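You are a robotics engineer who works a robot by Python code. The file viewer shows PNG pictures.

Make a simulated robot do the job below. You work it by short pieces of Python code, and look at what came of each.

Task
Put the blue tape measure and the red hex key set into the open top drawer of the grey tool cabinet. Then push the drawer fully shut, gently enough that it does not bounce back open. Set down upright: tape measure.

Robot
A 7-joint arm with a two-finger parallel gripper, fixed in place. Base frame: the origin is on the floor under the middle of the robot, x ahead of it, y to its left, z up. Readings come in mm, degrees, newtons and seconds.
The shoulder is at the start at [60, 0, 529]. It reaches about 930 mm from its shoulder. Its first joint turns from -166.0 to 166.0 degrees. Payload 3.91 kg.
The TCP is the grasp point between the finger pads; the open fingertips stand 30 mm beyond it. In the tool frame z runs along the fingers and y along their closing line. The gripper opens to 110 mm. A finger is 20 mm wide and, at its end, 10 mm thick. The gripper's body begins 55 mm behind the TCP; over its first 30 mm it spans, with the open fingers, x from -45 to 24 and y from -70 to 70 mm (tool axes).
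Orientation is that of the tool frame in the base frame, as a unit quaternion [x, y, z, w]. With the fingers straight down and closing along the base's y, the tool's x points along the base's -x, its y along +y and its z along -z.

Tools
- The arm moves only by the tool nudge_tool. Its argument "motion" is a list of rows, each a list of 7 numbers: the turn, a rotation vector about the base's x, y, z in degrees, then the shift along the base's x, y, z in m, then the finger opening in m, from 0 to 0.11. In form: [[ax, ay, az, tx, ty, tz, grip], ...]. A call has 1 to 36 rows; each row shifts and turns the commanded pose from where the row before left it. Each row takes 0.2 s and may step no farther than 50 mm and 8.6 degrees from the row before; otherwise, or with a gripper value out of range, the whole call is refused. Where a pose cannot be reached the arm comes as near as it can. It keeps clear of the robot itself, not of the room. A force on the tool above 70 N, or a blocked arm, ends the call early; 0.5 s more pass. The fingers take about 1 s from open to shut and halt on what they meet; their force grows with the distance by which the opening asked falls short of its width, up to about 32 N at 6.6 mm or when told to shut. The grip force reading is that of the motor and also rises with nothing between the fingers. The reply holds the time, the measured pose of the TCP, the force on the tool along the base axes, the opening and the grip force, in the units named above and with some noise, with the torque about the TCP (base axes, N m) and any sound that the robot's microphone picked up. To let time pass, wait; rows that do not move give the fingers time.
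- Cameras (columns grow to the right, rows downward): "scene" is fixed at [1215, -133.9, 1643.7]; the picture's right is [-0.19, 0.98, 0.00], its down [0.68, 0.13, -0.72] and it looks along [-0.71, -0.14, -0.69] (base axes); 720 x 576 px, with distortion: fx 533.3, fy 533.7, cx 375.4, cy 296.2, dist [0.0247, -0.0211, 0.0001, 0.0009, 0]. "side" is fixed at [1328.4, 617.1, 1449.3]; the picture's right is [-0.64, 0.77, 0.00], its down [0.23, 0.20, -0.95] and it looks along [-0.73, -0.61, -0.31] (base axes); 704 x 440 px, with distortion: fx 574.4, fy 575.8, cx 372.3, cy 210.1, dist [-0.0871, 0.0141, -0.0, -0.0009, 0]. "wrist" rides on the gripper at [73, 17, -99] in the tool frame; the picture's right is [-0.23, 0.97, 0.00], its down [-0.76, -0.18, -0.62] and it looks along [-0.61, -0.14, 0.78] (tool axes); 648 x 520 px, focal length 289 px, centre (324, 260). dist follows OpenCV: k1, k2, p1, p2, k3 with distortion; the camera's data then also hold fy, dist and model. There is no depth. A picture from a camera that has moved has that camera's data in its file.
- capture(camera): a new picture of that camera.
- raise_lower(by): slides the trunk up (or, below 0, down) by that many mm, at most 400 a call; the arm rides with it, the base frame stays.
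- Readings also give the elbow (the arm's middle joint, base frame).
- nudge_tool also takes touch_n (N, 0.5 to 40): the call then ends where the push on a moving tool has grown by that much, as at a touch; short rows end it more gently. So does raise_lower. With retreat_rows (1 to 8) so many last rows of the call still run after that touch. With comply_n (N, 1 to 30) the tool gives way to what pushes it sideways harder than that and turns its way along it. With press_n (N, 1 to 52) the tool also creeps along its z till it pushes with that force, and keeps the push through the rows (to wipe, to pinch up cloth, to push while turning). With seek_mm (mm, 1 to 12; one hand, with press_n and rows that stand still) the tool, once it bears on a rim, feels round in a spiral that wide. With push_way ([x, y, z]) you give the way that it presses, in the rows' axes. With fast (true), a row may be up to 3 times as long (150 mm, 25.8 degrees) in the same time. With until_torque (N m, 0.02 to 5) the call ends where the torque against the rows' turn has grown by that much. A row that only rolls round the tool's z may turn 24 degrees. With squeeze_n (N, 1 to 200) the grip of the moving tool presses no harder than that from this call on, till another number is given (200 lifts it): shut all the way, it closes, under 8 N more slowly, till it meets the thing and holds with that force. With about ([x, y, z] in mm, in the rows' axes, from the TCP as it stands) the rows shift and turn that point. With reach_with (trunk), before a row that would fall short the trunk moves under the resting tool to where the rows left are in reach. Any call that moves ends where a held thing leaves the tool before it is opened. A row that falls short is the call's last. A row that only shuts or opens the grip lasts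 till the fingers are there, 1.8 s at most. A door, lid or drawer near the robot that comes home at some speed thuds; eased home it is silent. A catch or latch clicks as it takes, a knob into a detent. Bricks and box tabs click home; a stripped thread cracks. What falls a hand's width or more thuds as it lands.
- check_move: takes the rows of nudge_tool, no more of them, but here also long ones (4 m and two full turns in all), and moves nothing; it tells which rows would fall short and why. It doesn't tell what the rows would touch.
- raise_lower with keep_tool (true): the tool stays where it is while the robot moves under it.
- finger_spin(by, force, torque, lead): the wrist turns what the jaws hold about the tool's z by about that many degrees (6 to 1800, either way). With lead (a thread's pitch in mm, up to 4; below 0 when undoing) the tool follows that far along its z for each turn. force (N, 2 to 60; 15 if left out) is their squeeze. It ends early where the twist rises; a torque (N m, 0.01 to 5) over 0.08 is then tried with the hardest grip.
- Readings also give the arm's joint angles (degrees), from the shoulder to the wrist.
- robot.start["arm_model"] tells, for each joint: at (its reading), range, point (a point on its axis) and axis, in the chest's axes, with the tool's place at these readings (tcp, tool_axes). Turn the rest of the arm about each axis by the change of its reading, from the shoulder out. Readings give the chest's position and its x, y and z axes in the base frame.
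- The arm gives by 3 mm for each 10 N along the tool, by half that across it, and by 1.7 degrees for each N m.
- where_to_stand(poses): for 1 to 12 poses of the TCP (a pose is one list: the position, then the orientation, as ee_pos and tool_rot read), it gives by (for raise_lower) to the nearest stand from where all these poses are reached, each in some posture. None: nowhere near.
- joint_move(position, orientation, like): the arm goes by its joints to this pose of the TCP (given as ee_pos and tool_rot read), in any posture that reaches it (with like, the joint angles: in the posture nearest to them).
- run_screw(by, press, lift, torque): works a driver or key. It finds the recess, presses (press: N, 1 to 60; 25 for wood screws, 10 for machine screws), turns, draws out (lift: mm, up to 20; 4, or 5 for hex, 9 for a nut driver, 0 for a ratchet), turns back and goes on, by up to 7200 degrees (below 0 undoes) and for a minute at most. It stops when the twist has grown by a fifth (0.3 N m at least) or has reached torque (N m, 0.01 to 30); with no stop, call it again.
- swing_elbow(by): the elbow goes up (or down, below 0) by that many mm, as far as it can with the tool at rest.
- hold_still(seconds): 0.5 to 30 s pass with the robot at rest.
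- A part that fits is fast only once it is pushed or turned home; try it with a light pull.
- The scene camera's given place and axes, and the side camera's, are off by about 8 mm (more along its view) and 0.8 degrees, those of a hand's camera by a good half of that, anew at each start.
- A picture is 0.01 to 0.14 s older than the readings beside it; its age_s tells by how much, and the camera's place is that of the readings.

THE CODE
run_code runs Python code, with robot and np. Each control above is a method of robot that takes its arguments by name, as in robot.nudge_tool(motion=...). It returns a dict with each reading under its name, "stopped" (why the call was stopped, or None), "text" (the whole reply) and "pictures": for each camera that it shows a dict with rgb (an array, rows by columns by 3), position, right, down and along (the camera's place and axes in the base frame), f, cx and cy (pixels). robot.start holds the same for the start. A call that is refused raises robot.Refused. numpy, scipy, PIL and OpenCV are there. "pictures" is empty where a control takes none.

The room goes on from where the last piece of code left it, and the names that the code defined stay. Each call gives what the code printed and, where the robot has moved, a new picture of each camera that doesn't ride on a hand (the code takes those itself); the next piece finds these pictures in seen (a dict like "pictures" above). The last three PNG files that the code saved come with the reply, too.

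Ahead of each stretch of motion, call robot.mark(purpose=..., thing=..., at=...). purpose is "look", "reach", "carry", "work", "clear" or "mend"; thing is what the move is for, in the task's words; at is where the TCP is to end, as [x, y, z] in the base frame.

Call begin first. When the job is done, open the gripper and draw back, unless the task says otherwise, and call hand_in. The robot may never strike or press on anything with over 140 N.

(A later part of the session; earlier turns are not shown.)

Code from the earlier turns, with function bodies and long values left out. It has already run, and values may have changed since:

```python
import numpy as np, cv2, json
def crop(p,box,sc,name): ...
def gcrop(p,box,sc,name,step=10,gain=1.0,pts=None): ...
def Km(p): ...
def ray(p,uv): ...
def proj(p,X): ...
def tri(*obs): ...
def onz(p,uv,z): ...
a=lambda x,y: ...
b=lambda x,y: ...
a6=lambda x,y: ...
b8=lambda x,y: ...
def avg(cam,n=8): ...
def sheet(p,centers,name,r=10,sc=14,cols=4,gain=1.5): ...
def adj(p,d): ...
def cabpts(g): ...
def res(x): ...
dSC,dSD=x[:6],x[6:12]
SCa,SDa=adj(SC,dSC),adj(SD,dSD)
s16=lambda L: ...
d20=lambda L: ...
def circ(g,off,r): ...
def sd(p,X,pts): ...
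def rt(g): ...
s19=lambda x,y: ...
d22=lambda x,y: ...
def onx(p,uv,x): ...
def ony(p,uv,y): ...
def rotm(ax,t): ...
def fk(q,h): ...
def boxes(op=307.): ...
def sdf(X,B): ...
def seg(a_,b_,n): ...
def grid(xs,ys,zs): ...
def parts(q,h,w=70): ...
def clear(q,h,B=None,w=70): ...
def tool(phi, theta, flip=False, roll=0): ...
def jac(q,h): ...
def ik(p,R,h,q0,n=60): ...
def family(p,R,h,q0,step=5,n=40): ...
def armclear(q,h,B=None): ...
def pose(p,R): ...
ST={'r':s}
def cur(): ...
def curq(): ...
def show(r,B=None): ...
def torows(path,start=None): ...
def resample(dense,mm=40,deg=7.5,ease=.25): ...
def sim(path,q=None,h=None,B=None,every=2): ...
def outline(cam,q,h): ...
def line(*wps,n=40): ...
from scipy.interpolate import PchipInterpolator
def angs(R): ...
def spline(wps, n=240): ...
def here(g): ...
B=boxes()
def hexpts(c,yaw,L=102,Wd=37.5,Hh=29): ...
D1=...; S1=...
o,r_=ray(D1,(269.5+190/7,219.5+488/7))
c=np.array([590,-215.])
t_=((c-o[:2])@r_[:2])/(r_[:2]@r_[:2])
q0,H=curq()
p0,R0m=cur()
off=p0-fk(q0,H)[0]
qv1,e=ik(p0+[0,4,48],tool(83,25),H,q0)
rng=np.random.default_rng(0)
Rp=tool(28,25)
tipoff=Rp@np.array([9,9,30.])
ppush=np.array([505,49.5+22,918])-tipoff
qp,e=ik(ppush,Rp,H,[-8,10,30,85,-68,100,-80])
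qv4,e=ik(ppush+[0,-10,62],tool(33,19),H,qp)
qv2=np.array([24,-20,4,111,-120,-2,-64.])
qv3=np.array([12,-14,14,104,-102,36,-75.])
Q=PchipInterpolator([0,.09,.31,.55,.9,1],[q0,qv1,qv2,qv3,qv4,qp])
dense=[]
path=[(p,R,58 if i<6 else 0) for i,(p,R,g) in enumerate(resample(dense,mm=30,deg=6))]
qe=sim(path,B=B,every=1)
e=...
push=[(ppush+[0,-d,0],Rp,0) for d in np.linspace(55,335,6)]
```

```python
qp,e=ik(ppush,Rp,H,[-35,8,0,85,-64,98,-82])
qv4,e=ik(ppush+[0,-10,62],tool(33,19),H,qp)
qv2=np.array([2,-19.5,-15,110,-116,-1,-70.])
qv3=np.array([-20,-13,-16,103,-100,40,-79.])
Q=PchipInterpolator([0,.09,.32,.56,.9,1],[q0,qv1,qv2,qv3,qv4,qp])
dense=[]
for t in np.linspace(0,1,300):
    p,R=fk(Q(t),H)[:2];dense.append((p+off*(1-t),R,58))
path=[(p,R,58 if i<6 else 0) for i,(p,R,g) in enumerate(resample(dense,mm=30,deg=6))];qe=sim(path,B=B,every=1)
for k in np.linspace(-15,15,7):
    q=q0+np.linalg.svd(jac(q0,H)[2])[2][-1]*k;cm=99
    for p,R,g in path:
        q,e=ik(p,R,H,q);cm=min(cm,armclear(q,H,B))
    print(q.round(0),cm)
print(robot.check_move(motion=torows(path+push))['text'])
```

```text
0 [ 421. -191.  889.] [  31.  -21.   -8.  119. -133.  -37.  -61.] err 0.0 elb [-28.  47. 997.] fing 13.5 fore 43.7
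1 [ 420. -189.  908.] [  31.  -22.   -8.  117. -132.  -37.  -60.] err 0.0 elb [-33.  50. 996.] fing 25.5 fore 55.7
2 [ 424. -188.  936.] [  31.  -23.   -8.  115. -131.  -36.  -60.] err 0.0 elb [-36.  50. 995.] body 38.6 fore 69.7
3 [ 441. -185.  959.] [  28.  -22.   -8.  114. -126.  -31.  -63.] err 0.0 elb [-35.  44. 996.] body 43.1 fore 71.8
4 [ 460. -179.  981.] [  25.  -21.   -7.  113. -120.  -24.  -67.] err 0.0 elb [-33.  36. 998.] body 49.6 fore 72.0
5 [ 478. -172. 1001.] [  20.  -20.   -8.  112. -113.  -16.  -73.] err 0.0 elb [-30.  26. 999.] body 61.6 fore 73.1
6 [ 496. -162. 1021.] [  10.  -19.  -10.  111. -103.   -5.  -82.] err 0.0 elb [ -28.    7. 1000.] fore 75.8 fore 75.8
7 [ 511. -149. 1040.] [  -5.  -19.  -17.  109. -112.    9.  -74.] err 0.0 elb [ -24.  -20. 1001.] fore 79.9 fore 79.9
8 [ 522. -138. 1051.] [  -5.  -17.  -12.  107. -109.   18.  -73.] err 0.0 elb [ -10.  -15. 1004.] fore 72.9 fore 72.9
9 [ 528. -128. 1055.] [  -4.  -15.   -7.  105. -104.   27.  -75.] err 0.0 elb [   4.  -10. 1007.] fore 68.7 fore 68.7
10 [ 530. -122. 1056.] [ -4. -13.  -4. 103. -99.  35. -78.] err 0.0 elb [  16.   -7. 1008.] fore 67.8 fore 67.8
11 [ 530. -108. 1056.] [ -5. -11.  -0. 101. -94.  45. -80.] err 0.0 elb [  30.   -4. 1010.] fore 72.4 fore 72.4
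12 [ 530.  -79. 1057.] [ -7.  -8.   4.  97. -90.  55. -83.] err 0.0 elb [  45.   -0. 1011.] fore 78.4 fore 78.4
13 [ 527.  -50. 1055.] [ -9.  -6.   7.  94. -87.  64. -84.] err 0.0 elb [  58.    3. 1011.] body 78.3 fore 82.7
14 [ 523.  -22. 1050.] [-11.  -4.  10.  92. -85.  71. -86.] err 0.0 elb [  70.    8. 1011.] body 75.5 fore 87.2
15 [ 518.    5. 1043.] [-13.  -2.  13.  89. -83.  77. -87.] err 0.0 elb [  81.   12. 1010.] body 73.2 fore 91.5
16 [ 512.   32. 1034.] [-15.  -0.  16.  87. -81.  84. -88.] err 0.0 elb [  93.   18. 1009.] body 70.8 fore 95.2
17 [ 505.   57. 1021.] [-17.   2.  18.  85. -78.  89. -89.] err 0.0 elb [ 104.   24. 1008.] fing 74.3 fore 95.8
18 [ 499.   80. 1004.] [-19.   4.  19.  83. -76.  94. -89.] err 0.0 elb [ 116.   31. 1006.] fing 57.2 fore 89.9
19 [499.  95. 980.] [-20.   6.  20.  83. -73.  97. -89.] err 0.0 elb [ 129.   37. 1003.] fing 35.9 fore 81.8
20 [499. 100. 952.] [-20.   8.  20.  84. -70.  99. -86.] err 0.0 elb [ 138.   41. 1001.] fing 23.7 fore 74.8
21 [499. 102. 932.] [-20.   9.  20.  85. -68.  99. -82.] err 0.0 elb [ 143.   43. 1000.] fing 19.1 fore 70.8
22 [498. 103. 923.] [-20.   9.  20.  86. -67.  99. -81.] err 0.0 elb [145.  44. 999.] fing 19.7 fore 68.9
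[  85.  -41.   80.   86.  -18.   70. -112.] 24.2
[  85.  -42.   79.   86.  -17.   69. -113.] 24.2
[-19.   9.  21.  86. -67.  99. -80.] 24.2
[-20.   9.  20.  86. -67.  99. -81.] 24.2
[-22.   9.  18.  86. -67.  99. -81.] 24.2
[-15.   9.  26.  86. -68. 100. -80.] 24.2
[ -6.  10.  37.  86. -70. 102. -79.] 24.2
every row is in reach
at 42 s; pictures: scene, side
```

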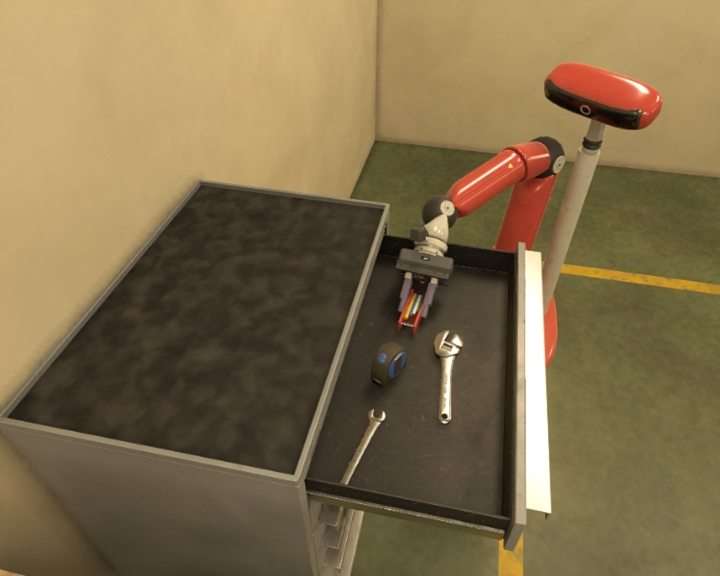

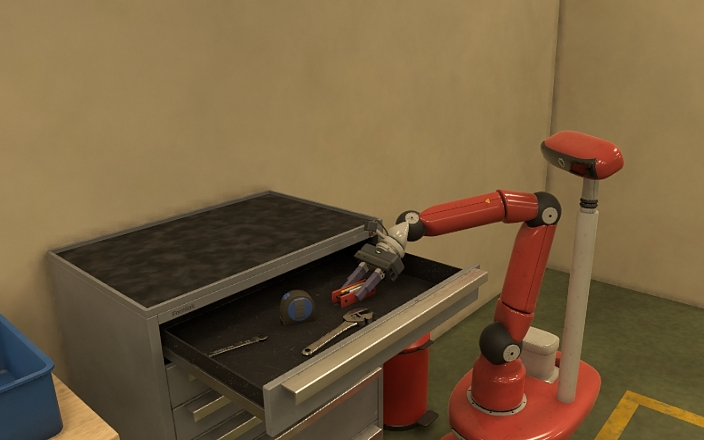

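```python
qv2=np.array([7,-19.5,-11,110.5,-120,-1.5,-66.]);qv3=np.array([-14,-13,-11,103.5,-101,39,-78.])
Q=PchipInterpolator([0,.09,.31,.55,.9,1],[q0,qv1,qv2,qv3,qv4,qp])
dense=[]
for t in np.linspace(0,1,300):
    p,R=fk(Q(t),H)[:2];dense.append((p+off*(1-t),R,58))
pa=[(p,R,58 if i<6 else 0) for i,(p,R,g) in enumerate(resample(dense[:190],mm=30,deg=6))]
rows=[[0,0,0,0,0,0,.058]]+torows(pa)
pb=[(p,R,0) for p,R,g in resample(dense[189:],mm=30,deg=6)]
ck=robot.check_move(motion=torows(pa+pb+push))['text'];print(ck)
assert ck.startswith('every')
robot.mark(purpose='clear',thing='red hex key set',at=[float(v) for v in pa[-1][0]])
show(robot.nudge_tool(motion=rows),B)
q,h=curq();cm=99
for p,R,g in pb:
    q,e=ik(p,R,h,q);cm=min(cm,armclear(q,h,B))
ck=robot.check_move(motion=torows(pb+push))['text'];print(q,cm,ck)
if cm>45 and q[0]<10 and ck.startswith('every') and not ST['r']['stopped']:
    robot.mark(purpose='reach',thing='top drawer',at=[float(v) for v in ppush])
    show(robot.nudge_tool(motion=torows(pb)),B);print(here(0))
W9=avg('wrist',2);gcrop(W9,(0,0,648,520),2,'a.png',40,1.3,pts=proj(W9,grid(np.arange(300,800,40),[49.5],[928,907.5])))
S1=adj(avg('scene',3),dSC);D1=adj(avg('side',3),dSD)
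gcrop(S1,(340,230,680,430),3,'b.png',20,1.3);gcrop(D1,(370,250,510,370),8,'c.png',10,1.3)
```

```text
every row is in reach
time_s: 46.2
ee_pos: [529.9, -85.4, 1058.5]
tool_rot: [0.63, -0.292, 0.686, 0.219]
force: [0.5, 0.2, 0.0]
torque: [0.0, 0.01, 0.01]
width: 0.0
gripper_force: 24.6
joint angles: [-2.6, -9.3, 5.6, 98.8, -91.4, 50.6, -81.7]
elbow: [36.8, 4.5, 1011.5]
joints allow a turn about the tool's z of: [250.0, -90.0]
trunk travel left (down, up): [-190.0, 0.0]
chest position: [-0.1, 0.3, 634.7]
chest axes: [[1.0, 0.0, -0.0007], [0.0, 1.0, -0.0011], [0.0007, 0.0011, 1.0]]
stopped: None
{'upper': 152.8, 'elbow': 160.0, 'fore': 76.2, 'wrist': 81.1, 'flange': 83.5, 'body': 82.4, 'cam': 173.3, 'fing': 124.5}
[-17.04   9.31  23.86  86.1  -67.47  99.7  -80.29] 61.0 every row is in reach
time_s: 48.7
ee_pos: [497.7, 102.5, 924.6]
tool_rot: [0.721, -0.434, 0.461, 0.279]
force: [-0.5, -0.2, -0.2]
torque: [0.05, 0.01, 0.03]
width: 0.0
gripper_force: 24.8
joint angles: [-17.3, 8.8, 23.1, 86.3, -67.3, 99.3, -80.6]
elbow: [144.3, 40.5, 998.6]
joints allow a turn about the tool's z of: [250.0, -90.0]
trunk travel left (down, up): [-190.0, 0.0]
chest position: [0.3, 1.5, 635.2]
chest axes: [[1.0, 0.0, -0.0014], [0.0, 1.0, -0.0021], [0.0014, 0.0021, 1.0]]
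stopped: None
{'upper': 64.7, 'elbow': 63.9, 'fore': 69.2, 'wrist': 130.2, 'flange': 122.1, 'body': 65.7, 'cam': 121.4, 'fing': 16.6}
[np.float64(497.7), np.float64(102.5), np.float64(924.6), np.float64(27.771928321771746), np.float64(24.736009166764024), np.float64(-0.13709002450194002), 0]
at 49 s; pictures: scene, side, a.png, b.png, c.png
```

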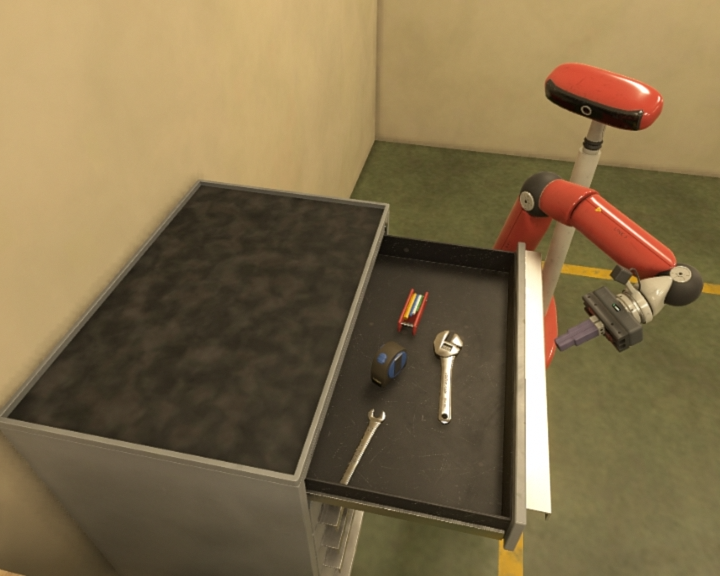

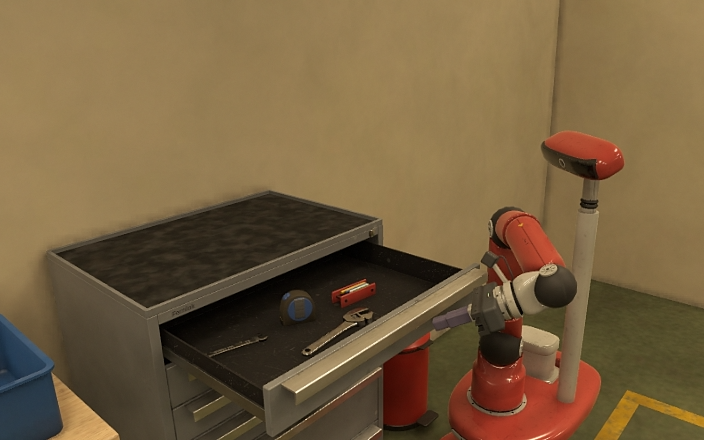

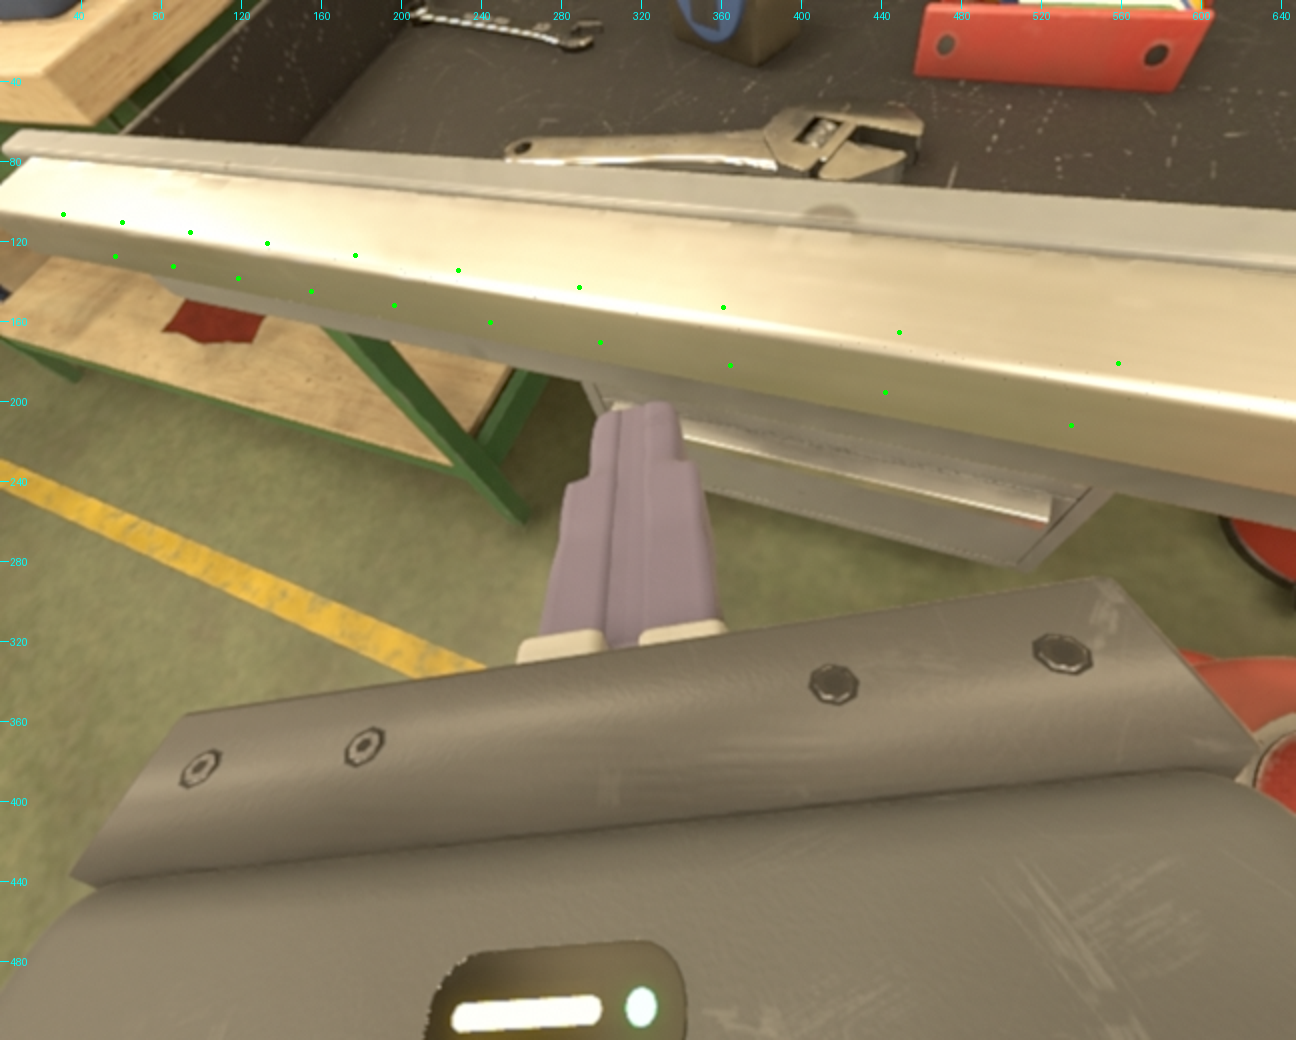

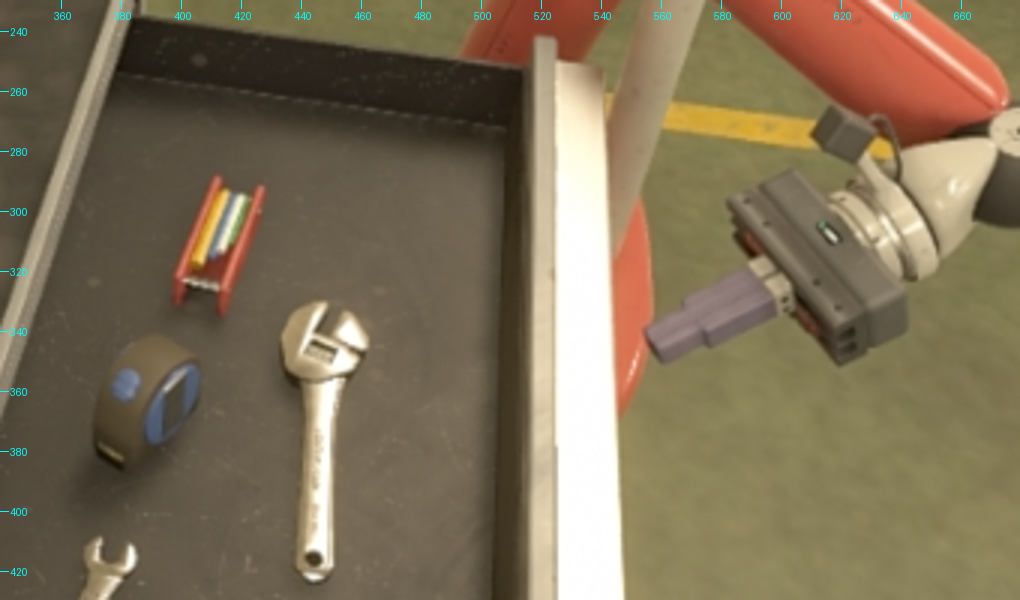

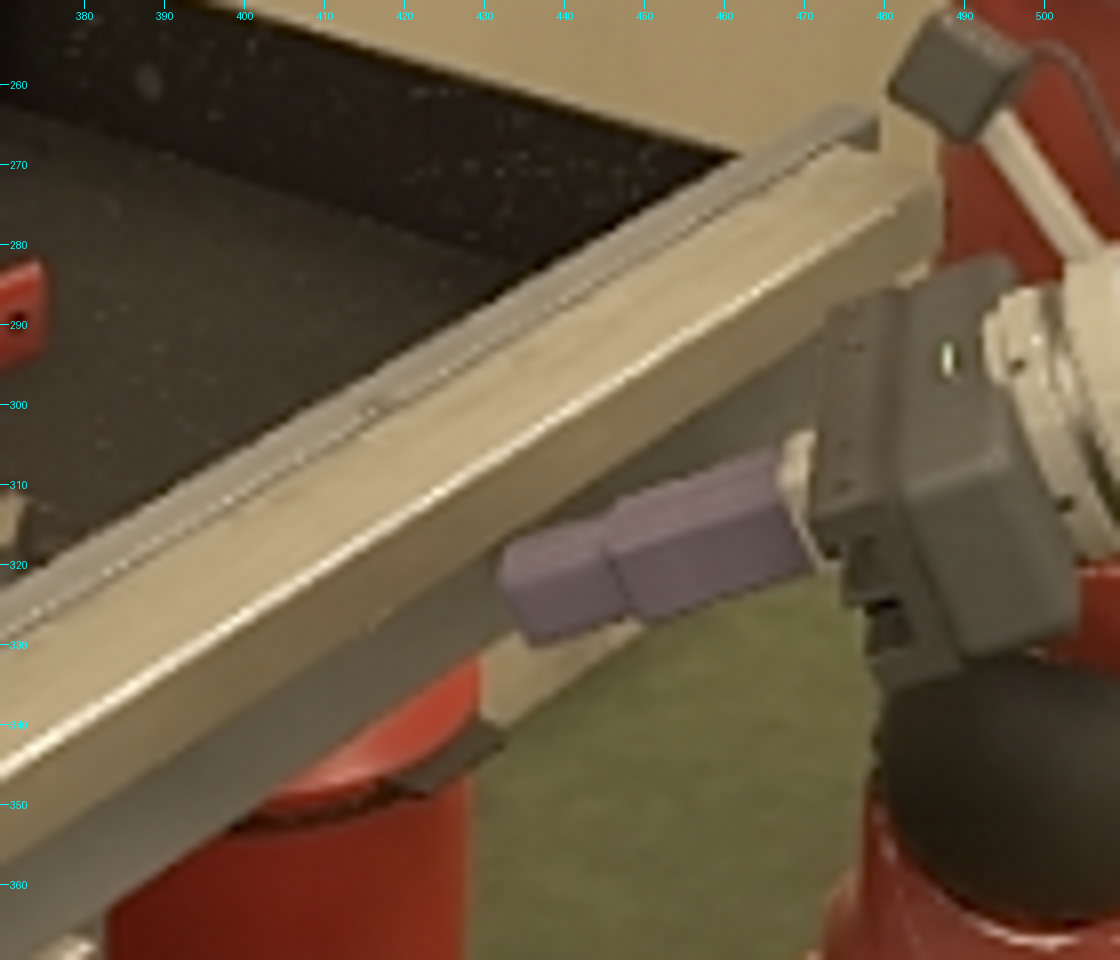

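```python
steps=[4,5,5,5,4,4,5,7,9,11,12,12,12,12,12,10,8,6,4]
rows=[[0,0,0,0,-d/1000,(-.0015 if i<3 else 0),0] for i,d in enumerate(steps)];print(sum(steps))
robot.mark(purpose='work',thing='top drawer',at=[498,-226,920])
show(robot.nudge_tool(motion=rows),boxes(182));print(here(0))
W9=avg('wrist',2);gcrop(W9,(0,0,648,340),2,'a.png',40,1.5)
S1=adj(avg('scene',3),dSC);D1=adj(avg('side',4),dSD)
gcrop(D1,(150,220,430,380),4,'c.png',20,2.0)
```

```text
147
time_s: 52.9
ee_pos: [499.0, -42.6, 919.9]
tool_rot: [0.723, -0.434, 0.46, 0.277]
force: [-0.4, 4.6, -1.8]
torque: [0.06, -0.02, -0.02]
width: 0.0
gripper_force: 25.3
joint angles: [-5.4, -2.4, 12.8, 99.2, -65.1, 78.2, -87.9]
elbow: [81.2, 9.4, 1008.0]
joints allow a turn about the tool's z of: [260.0, -80.0]
trunk travel left (down, up): [-190.0, 0.0]
chest position: [0.1, 1.6, 635.2]
chest axes: [[1.0, 0.0, -0.0011], [0.0, 1.0, -0.0022], [0.0011, 0.0022, 1.0]]
stopped: None
{'upper': 157.7, 'elbow': 156.9, 'fore': 126.3, 'wrist': 108.8, 'flange': 100.8, 'body': 47.3, 'cam': 104.1, 'fing': -4.4}
[np.float64(499.0), np.float64(-42.6), np.float64(919.9), np.float64(27.969336853031557), np.float64(25.02438079832361), np.float64(-0.07984490538673125), 0]
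at 53 s; pictures: scene, side, a.png, c.png
```

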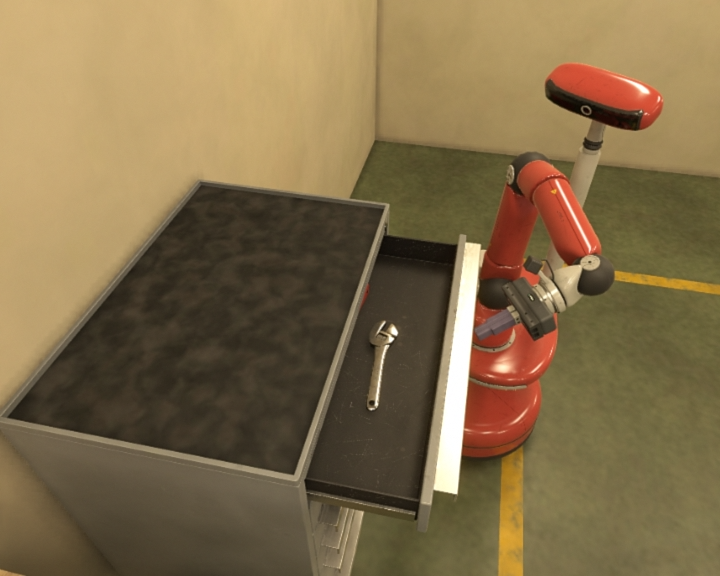

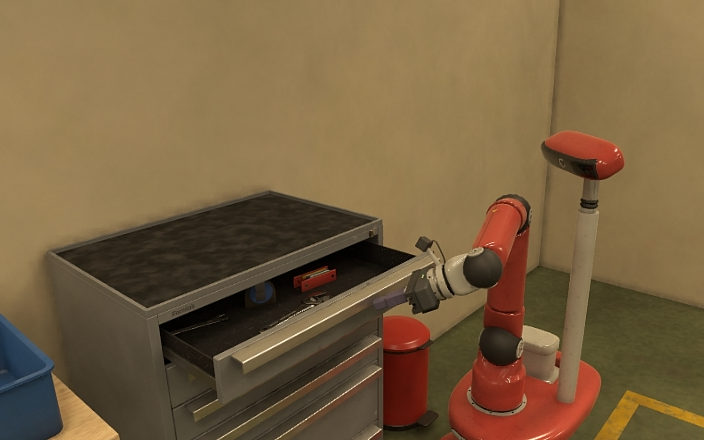

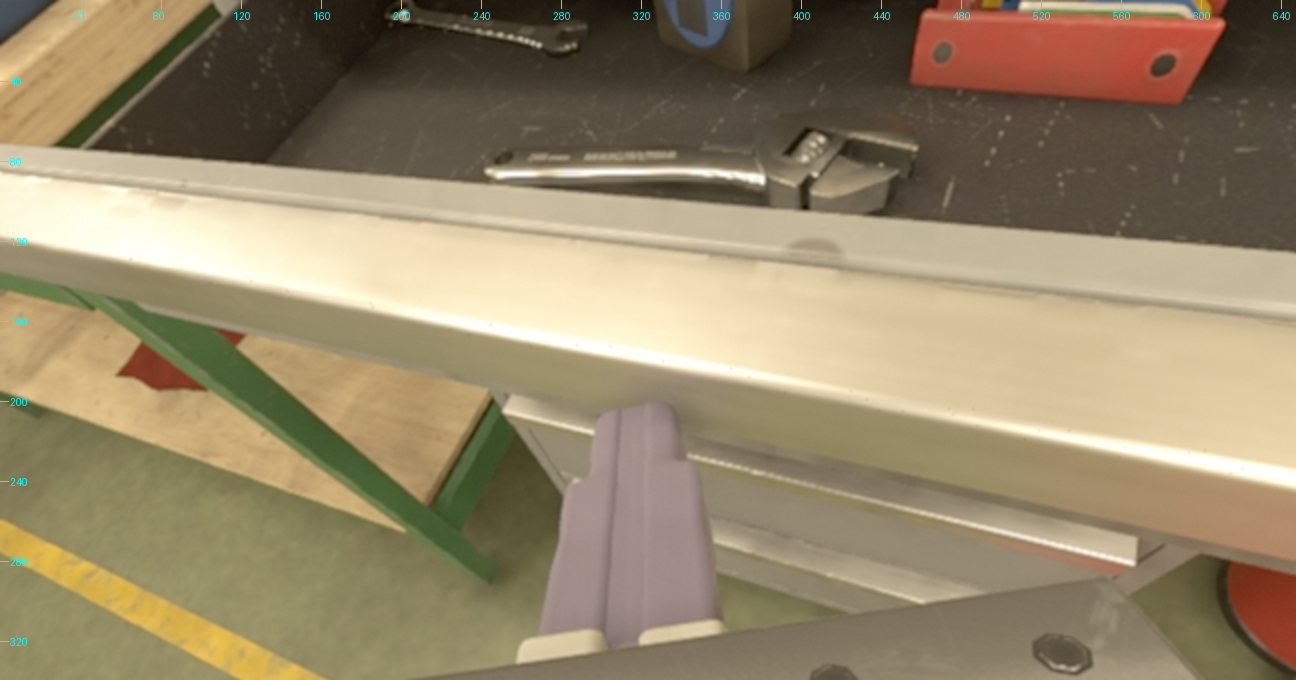

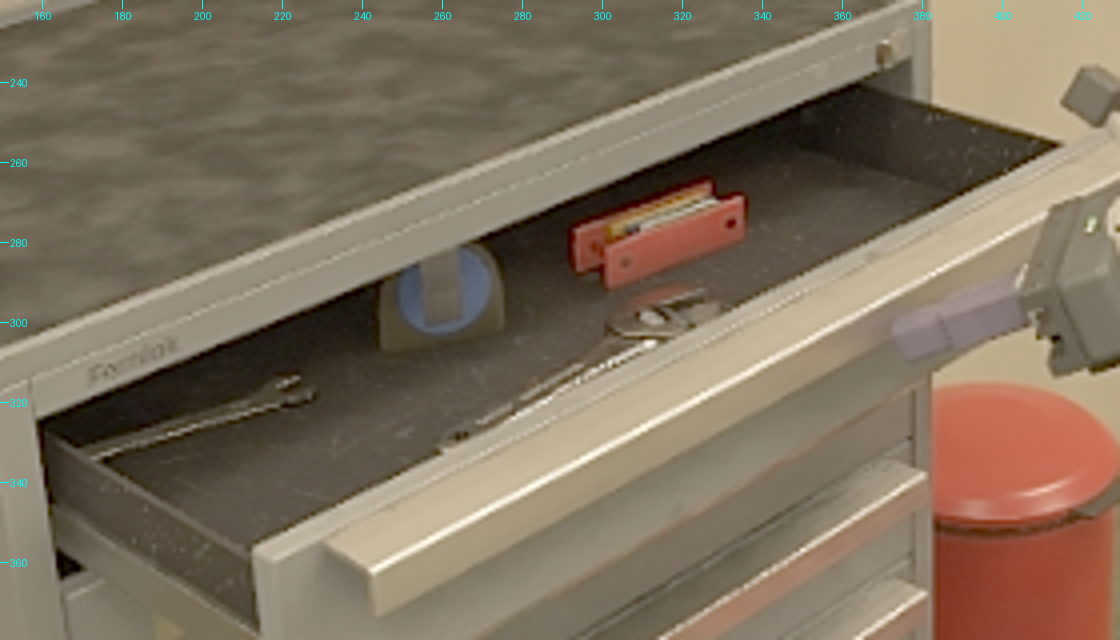

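```python
hy=onx(D1,(149.5+372/4,219.5+571/4),841.4);ref=onx(SDa,b(192,668),841.4);print('handle now',hy,'shut neighbour',ref)
left=hy[1]-ref[1];print(left);yshut=cur()[0][1]-left
n=np.array([4,7,10,12,12,12,12,12,12,12,12,10,9,7,6,5.]);n*=min(left-28,156)/n.sum()
robot.mark(purpose='work',thing='top drawer',at=[499,float(yshut),920])
show(robot.nudge_tool(motion=[[0,0,0,0,-float(d)/1000,0,0] for d in n]),boxes(28))
if not ST['r']['stopped'] and ST['r']['force'][1]<15:
    show(robot.nudge_tool(motion=[[0,0,0,0,-.004,0,0]]*4+[[0,0,0,0,-.0025,0,0]]*12,touch_n=14),boxes(0))
W9=avg('wrist',2);gcrop(W9,(0,0,648,340),2,'a.png',40,1.2)
S1=adj(avg('scene',3),dSC);D1=adj(avg('side',4),dSD)
gcrop(D1,(130,210,410,400),4,'c.png',20,1.5);gcrop(S1,(270,420,390,576),6,'b.png',20,1.5)
```

```text
handle now [841.4 -78.2 928.7] shut neighbour [ 841.4 -257.1  742. ]
178.90000000000003
time_s: 56.5
ee_pos: [499.3, -193.0, 918.4]
tool_rot: [0.725, -0.433, 0.46, 0.276]
force: [1.5, 4.9, -0.7]
torque: [0.03, -0.02, 0.1]
width: 0.0
gripper_force: 24.6
joint angles: [4.6, -5.3, -0.4, 102.3, -64.6, 57.0, -98.2]
elbow: [60.7, -0.8, 1011.2]
joints allow a turn about the tool's z of: [270.0, -70.0]
trunk travel left (down, up): [-190.0, 0.0]
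chest position: [0.2, 1.2, 635.2]
chest axes: [[1.0, 0.0, -0.0012], [0.0, 1.0, -0.0016], [0.0012, 0.0016, 1.0]]
stopped: None
{'upper': 262.3, 'elbow': 258.4, 'fore': 173.1, 'wrist': 112.8, 'flange': 104.7, 'body': 50.0, 'cam': 106.8, 'fing': 0.3}
time_s: 59.6
ee_pos: [498.7, -221.6, 918.7]
tool_rot: [0.724, -0.434, 0.46, 0.276]
force: [-0.5, 4.4, 1.5]
torque: [-0.01, 0.01, 0.01]
width: 0.0
gripper_force: 25.2
joint angles: [6.4, -4.7, -3.0, 101.6, -63.8, 53.1, -100.6]
elbow: [65.5, -5.3, 1010.8]
joints allow a turn about the tool's z of: [270.0, -70.0]
trunk travel left (down, up): [-190.0, 0.0]
chest position: [-0.0, 1.1, 635.3]
chest axes: [[1.0, -0.0003, -0.0008], [0.0003, 1.0, -0.0015], [0.0008, 0.0015, 1.0]]
heard: click
stopped in row 13: the force on the tool changed by as much as was asked; the commanded pose now lies on the row's line, as far along as the tool got
stopped: stopped in row 13: the force on the tool changed by as much as was asked; the commanded pose now lies on the row's line, as far along as the tool got
{'upper': 274.6, 'elbow': 270.6, 'fore': 175.4, 'wrist': 112.4, 'flange': 104.3, 'body': 49.7, 'cam': 106.5, 'fing': -0.1}
at 60 s; pictures: scene, side, a.png, c.png, b.png
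```

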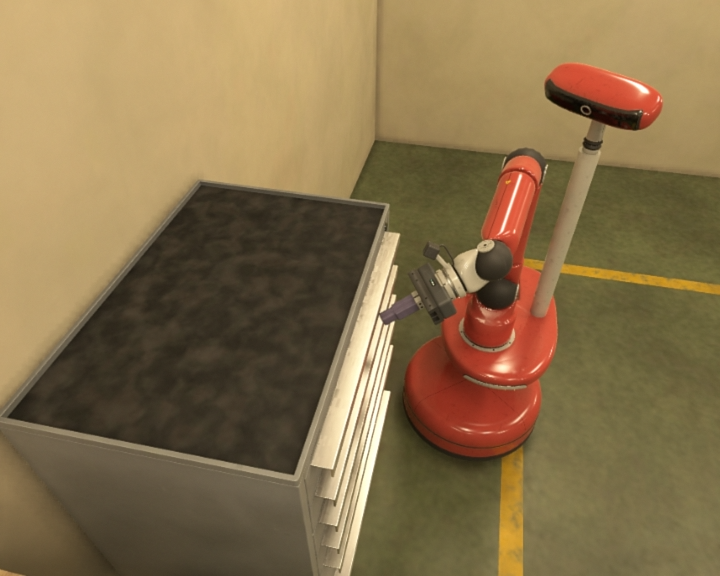

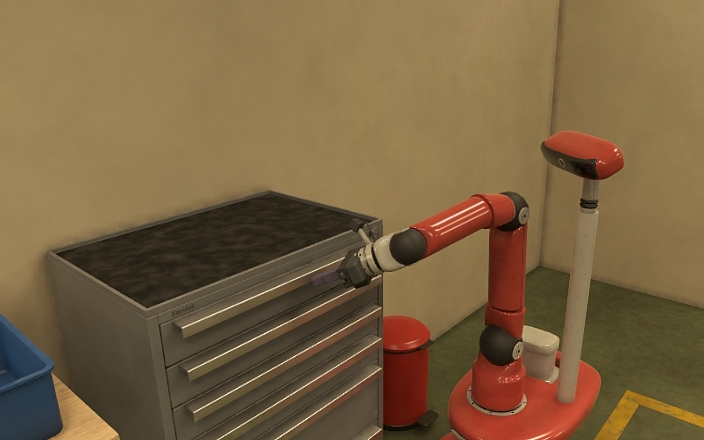

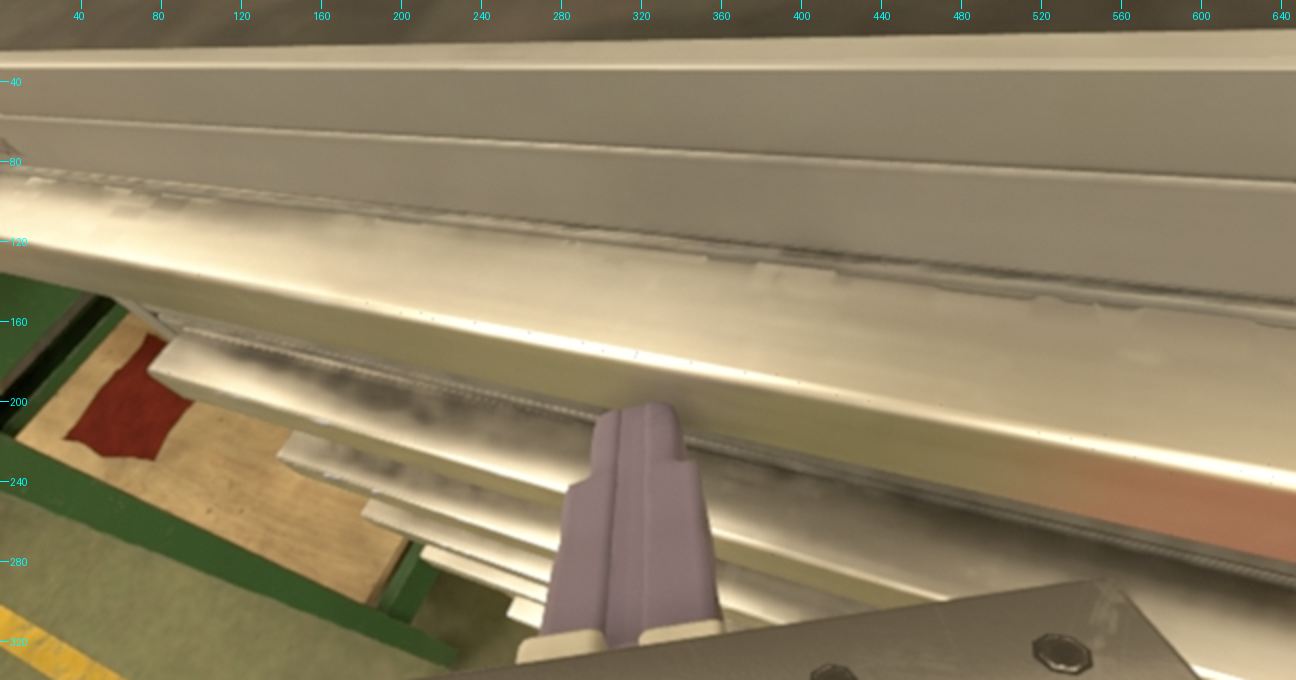

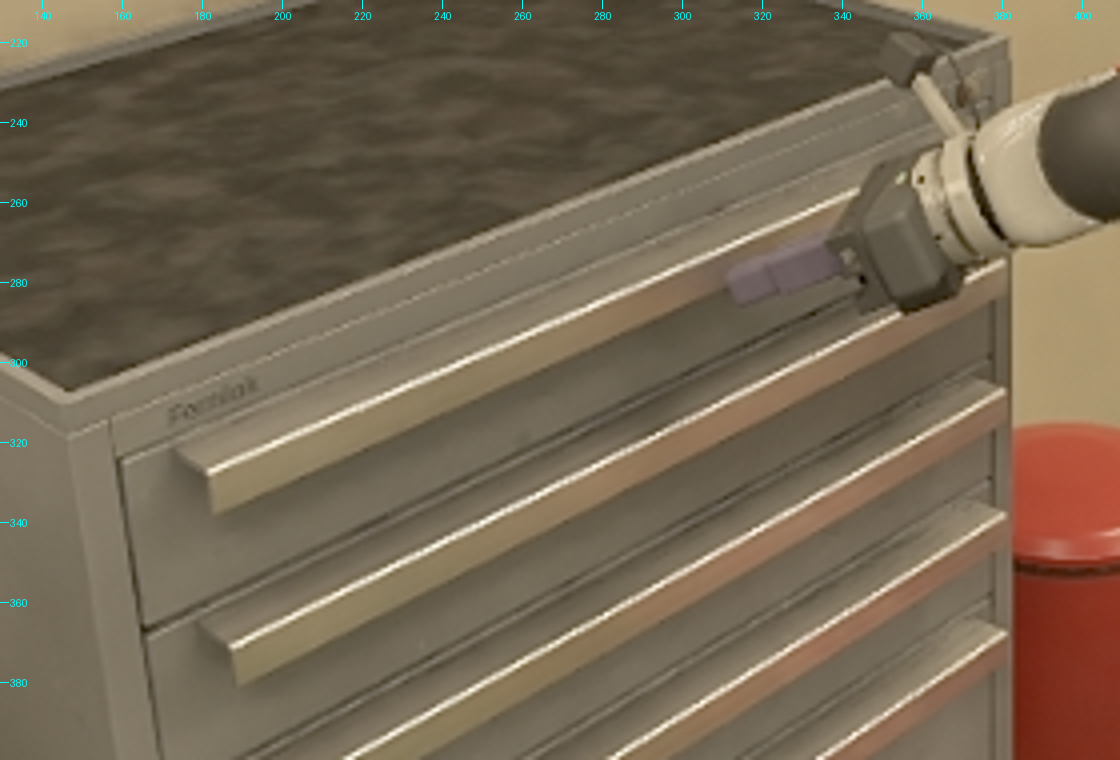

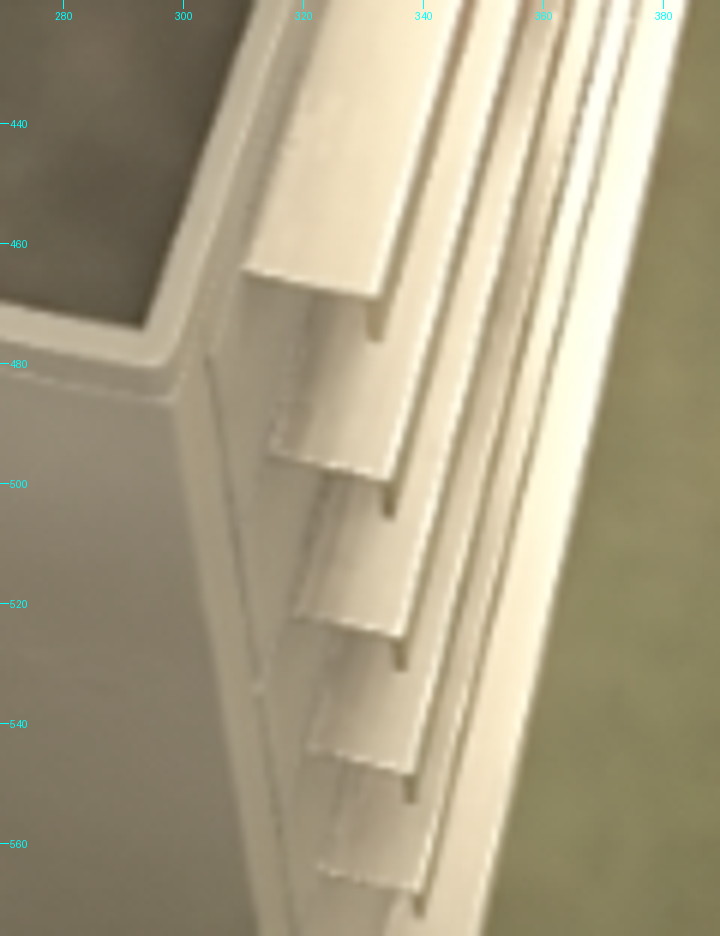

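```python
p,R=cur();pe=p+[-25,110,40]
robot.mark(purpose='clear',thing='top drawer',at=[float(v) for v in pe])
path=[(p+f*(pe-p),R,g) for f,g in[(.08,0),(.25,0),(.48,110),(.72,110),(.9,110),(1,110)]]
show(robot.nudge_tool(motion=torows(path)),boxes(0))
import time;time.sleep(2)
S2=adj(avg('scene',3),dSC);D2=adj(avg('side',4),dSD)
gcrop(D2,(130,210,410,400),4,'c.png',20,1.5);gcrop(S2,(270,420,390,576),6,'b.png',20,1.5)
print('handle shift px',cv2.phaseCorrelate(S1['rgb'][440:480,305:345].mean(2),S2['rgb'][440:480,305:345].mean(2)))
print([onx(S2,(269.5+x_/6,419.5+y_/6),841.4) for x_,y_ in[(379,297),(393,481),(404,637),(414,774)]])
```

```text
time_s: 61.3
ee_pos: [475.9, -111.6, 958.9]
tool_rot: [0.723, -0.435, 0.461, 0.276]
force: [0.0, 0.2, 0.5]
torque: [-0.02, 0.03, -0.01]
width: 109.6
gripper_force: 0.1
joint angles: [-0.6, -8.2, 7.2, 98.7, -62.7, 71.4, -98.3]
elbow: [44.4, 4.9, 1012.2]
joints allow a turn about the tool's z of: [270.0, -70.0]
trunk travel left (down, up): [-190.0, 0.0]
chest position: [-0.2, -0.2, 634.9]
chest axes: [[1.0, 0.0, -0.0008], [0.0, 1.0, -0.0011], [0.0008, 0.0011, 1.0]]
stopped: None
{'upper': 277.8, 'elbow': 287.7, 'fore': 267.1, 'wrist': 229.7, 'flange': 221.6, 'body': 163.0, 'cam': 214.2, 'fing': 88.5}
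handle shift px ((0.04343819671547777, 0.021802090047611244), 1.0126455929827327)
[array([ 841.4, -258.1,  929.8]), array([ 841.4, -258.2,  835. ]), array([ 841.4, -258.6,  741. ]), array([ 841.4, -258.9,  645.9])]
at 61 s; pictures: scene, side, c.png, b.png
```

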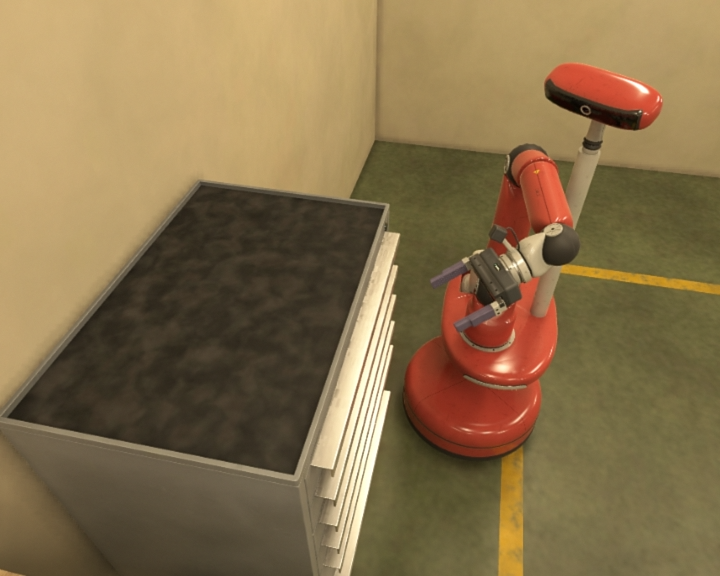

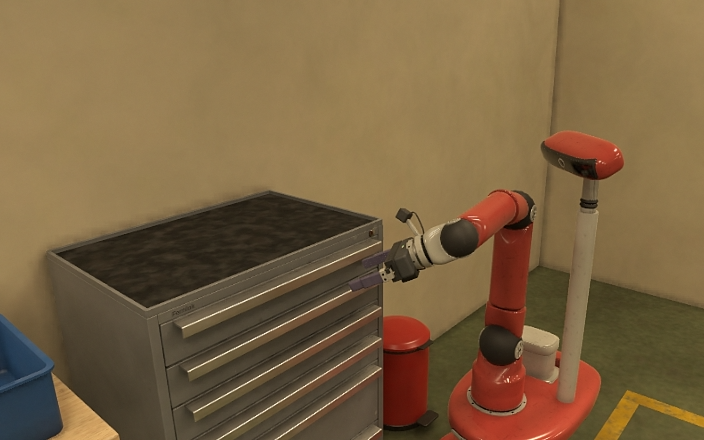

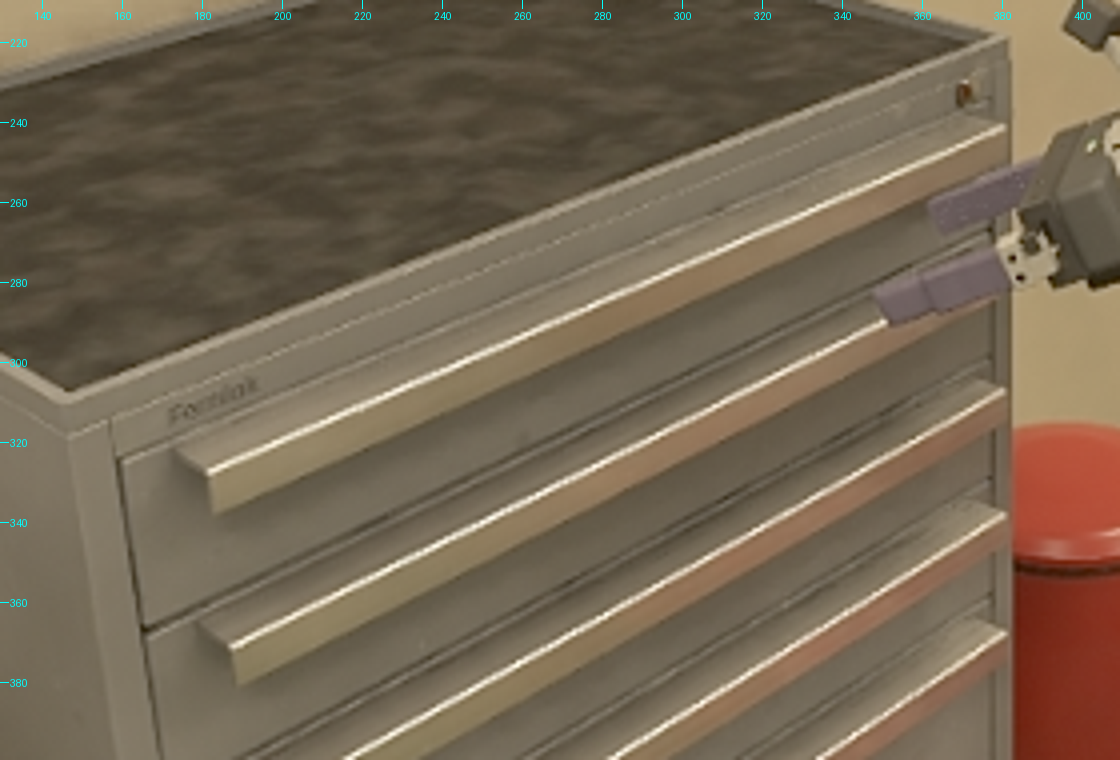

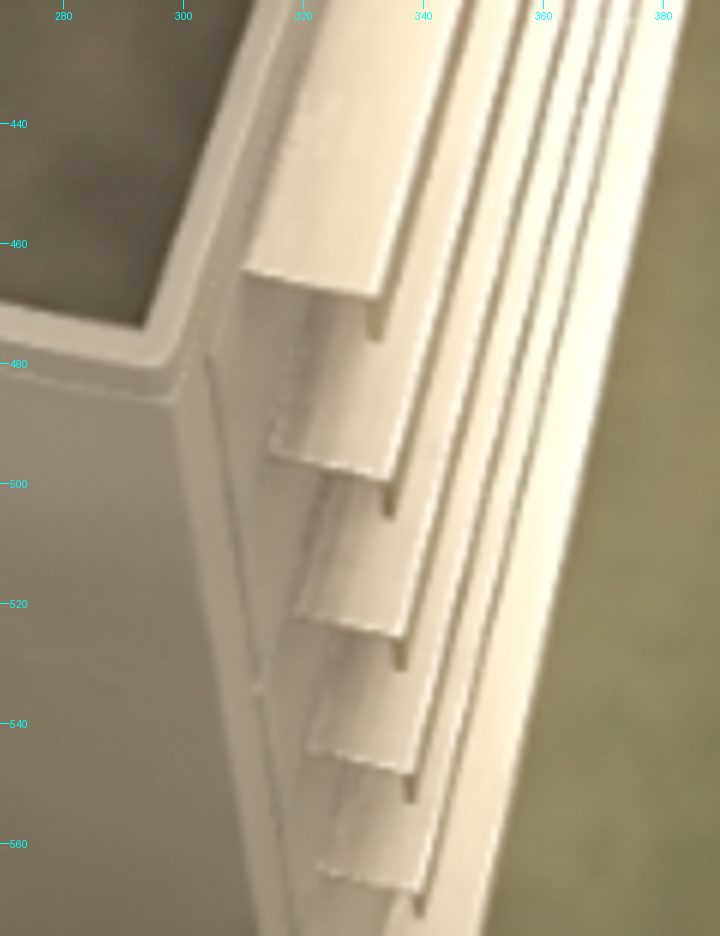

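Request:
hand_in()

```text
Handed in.
```

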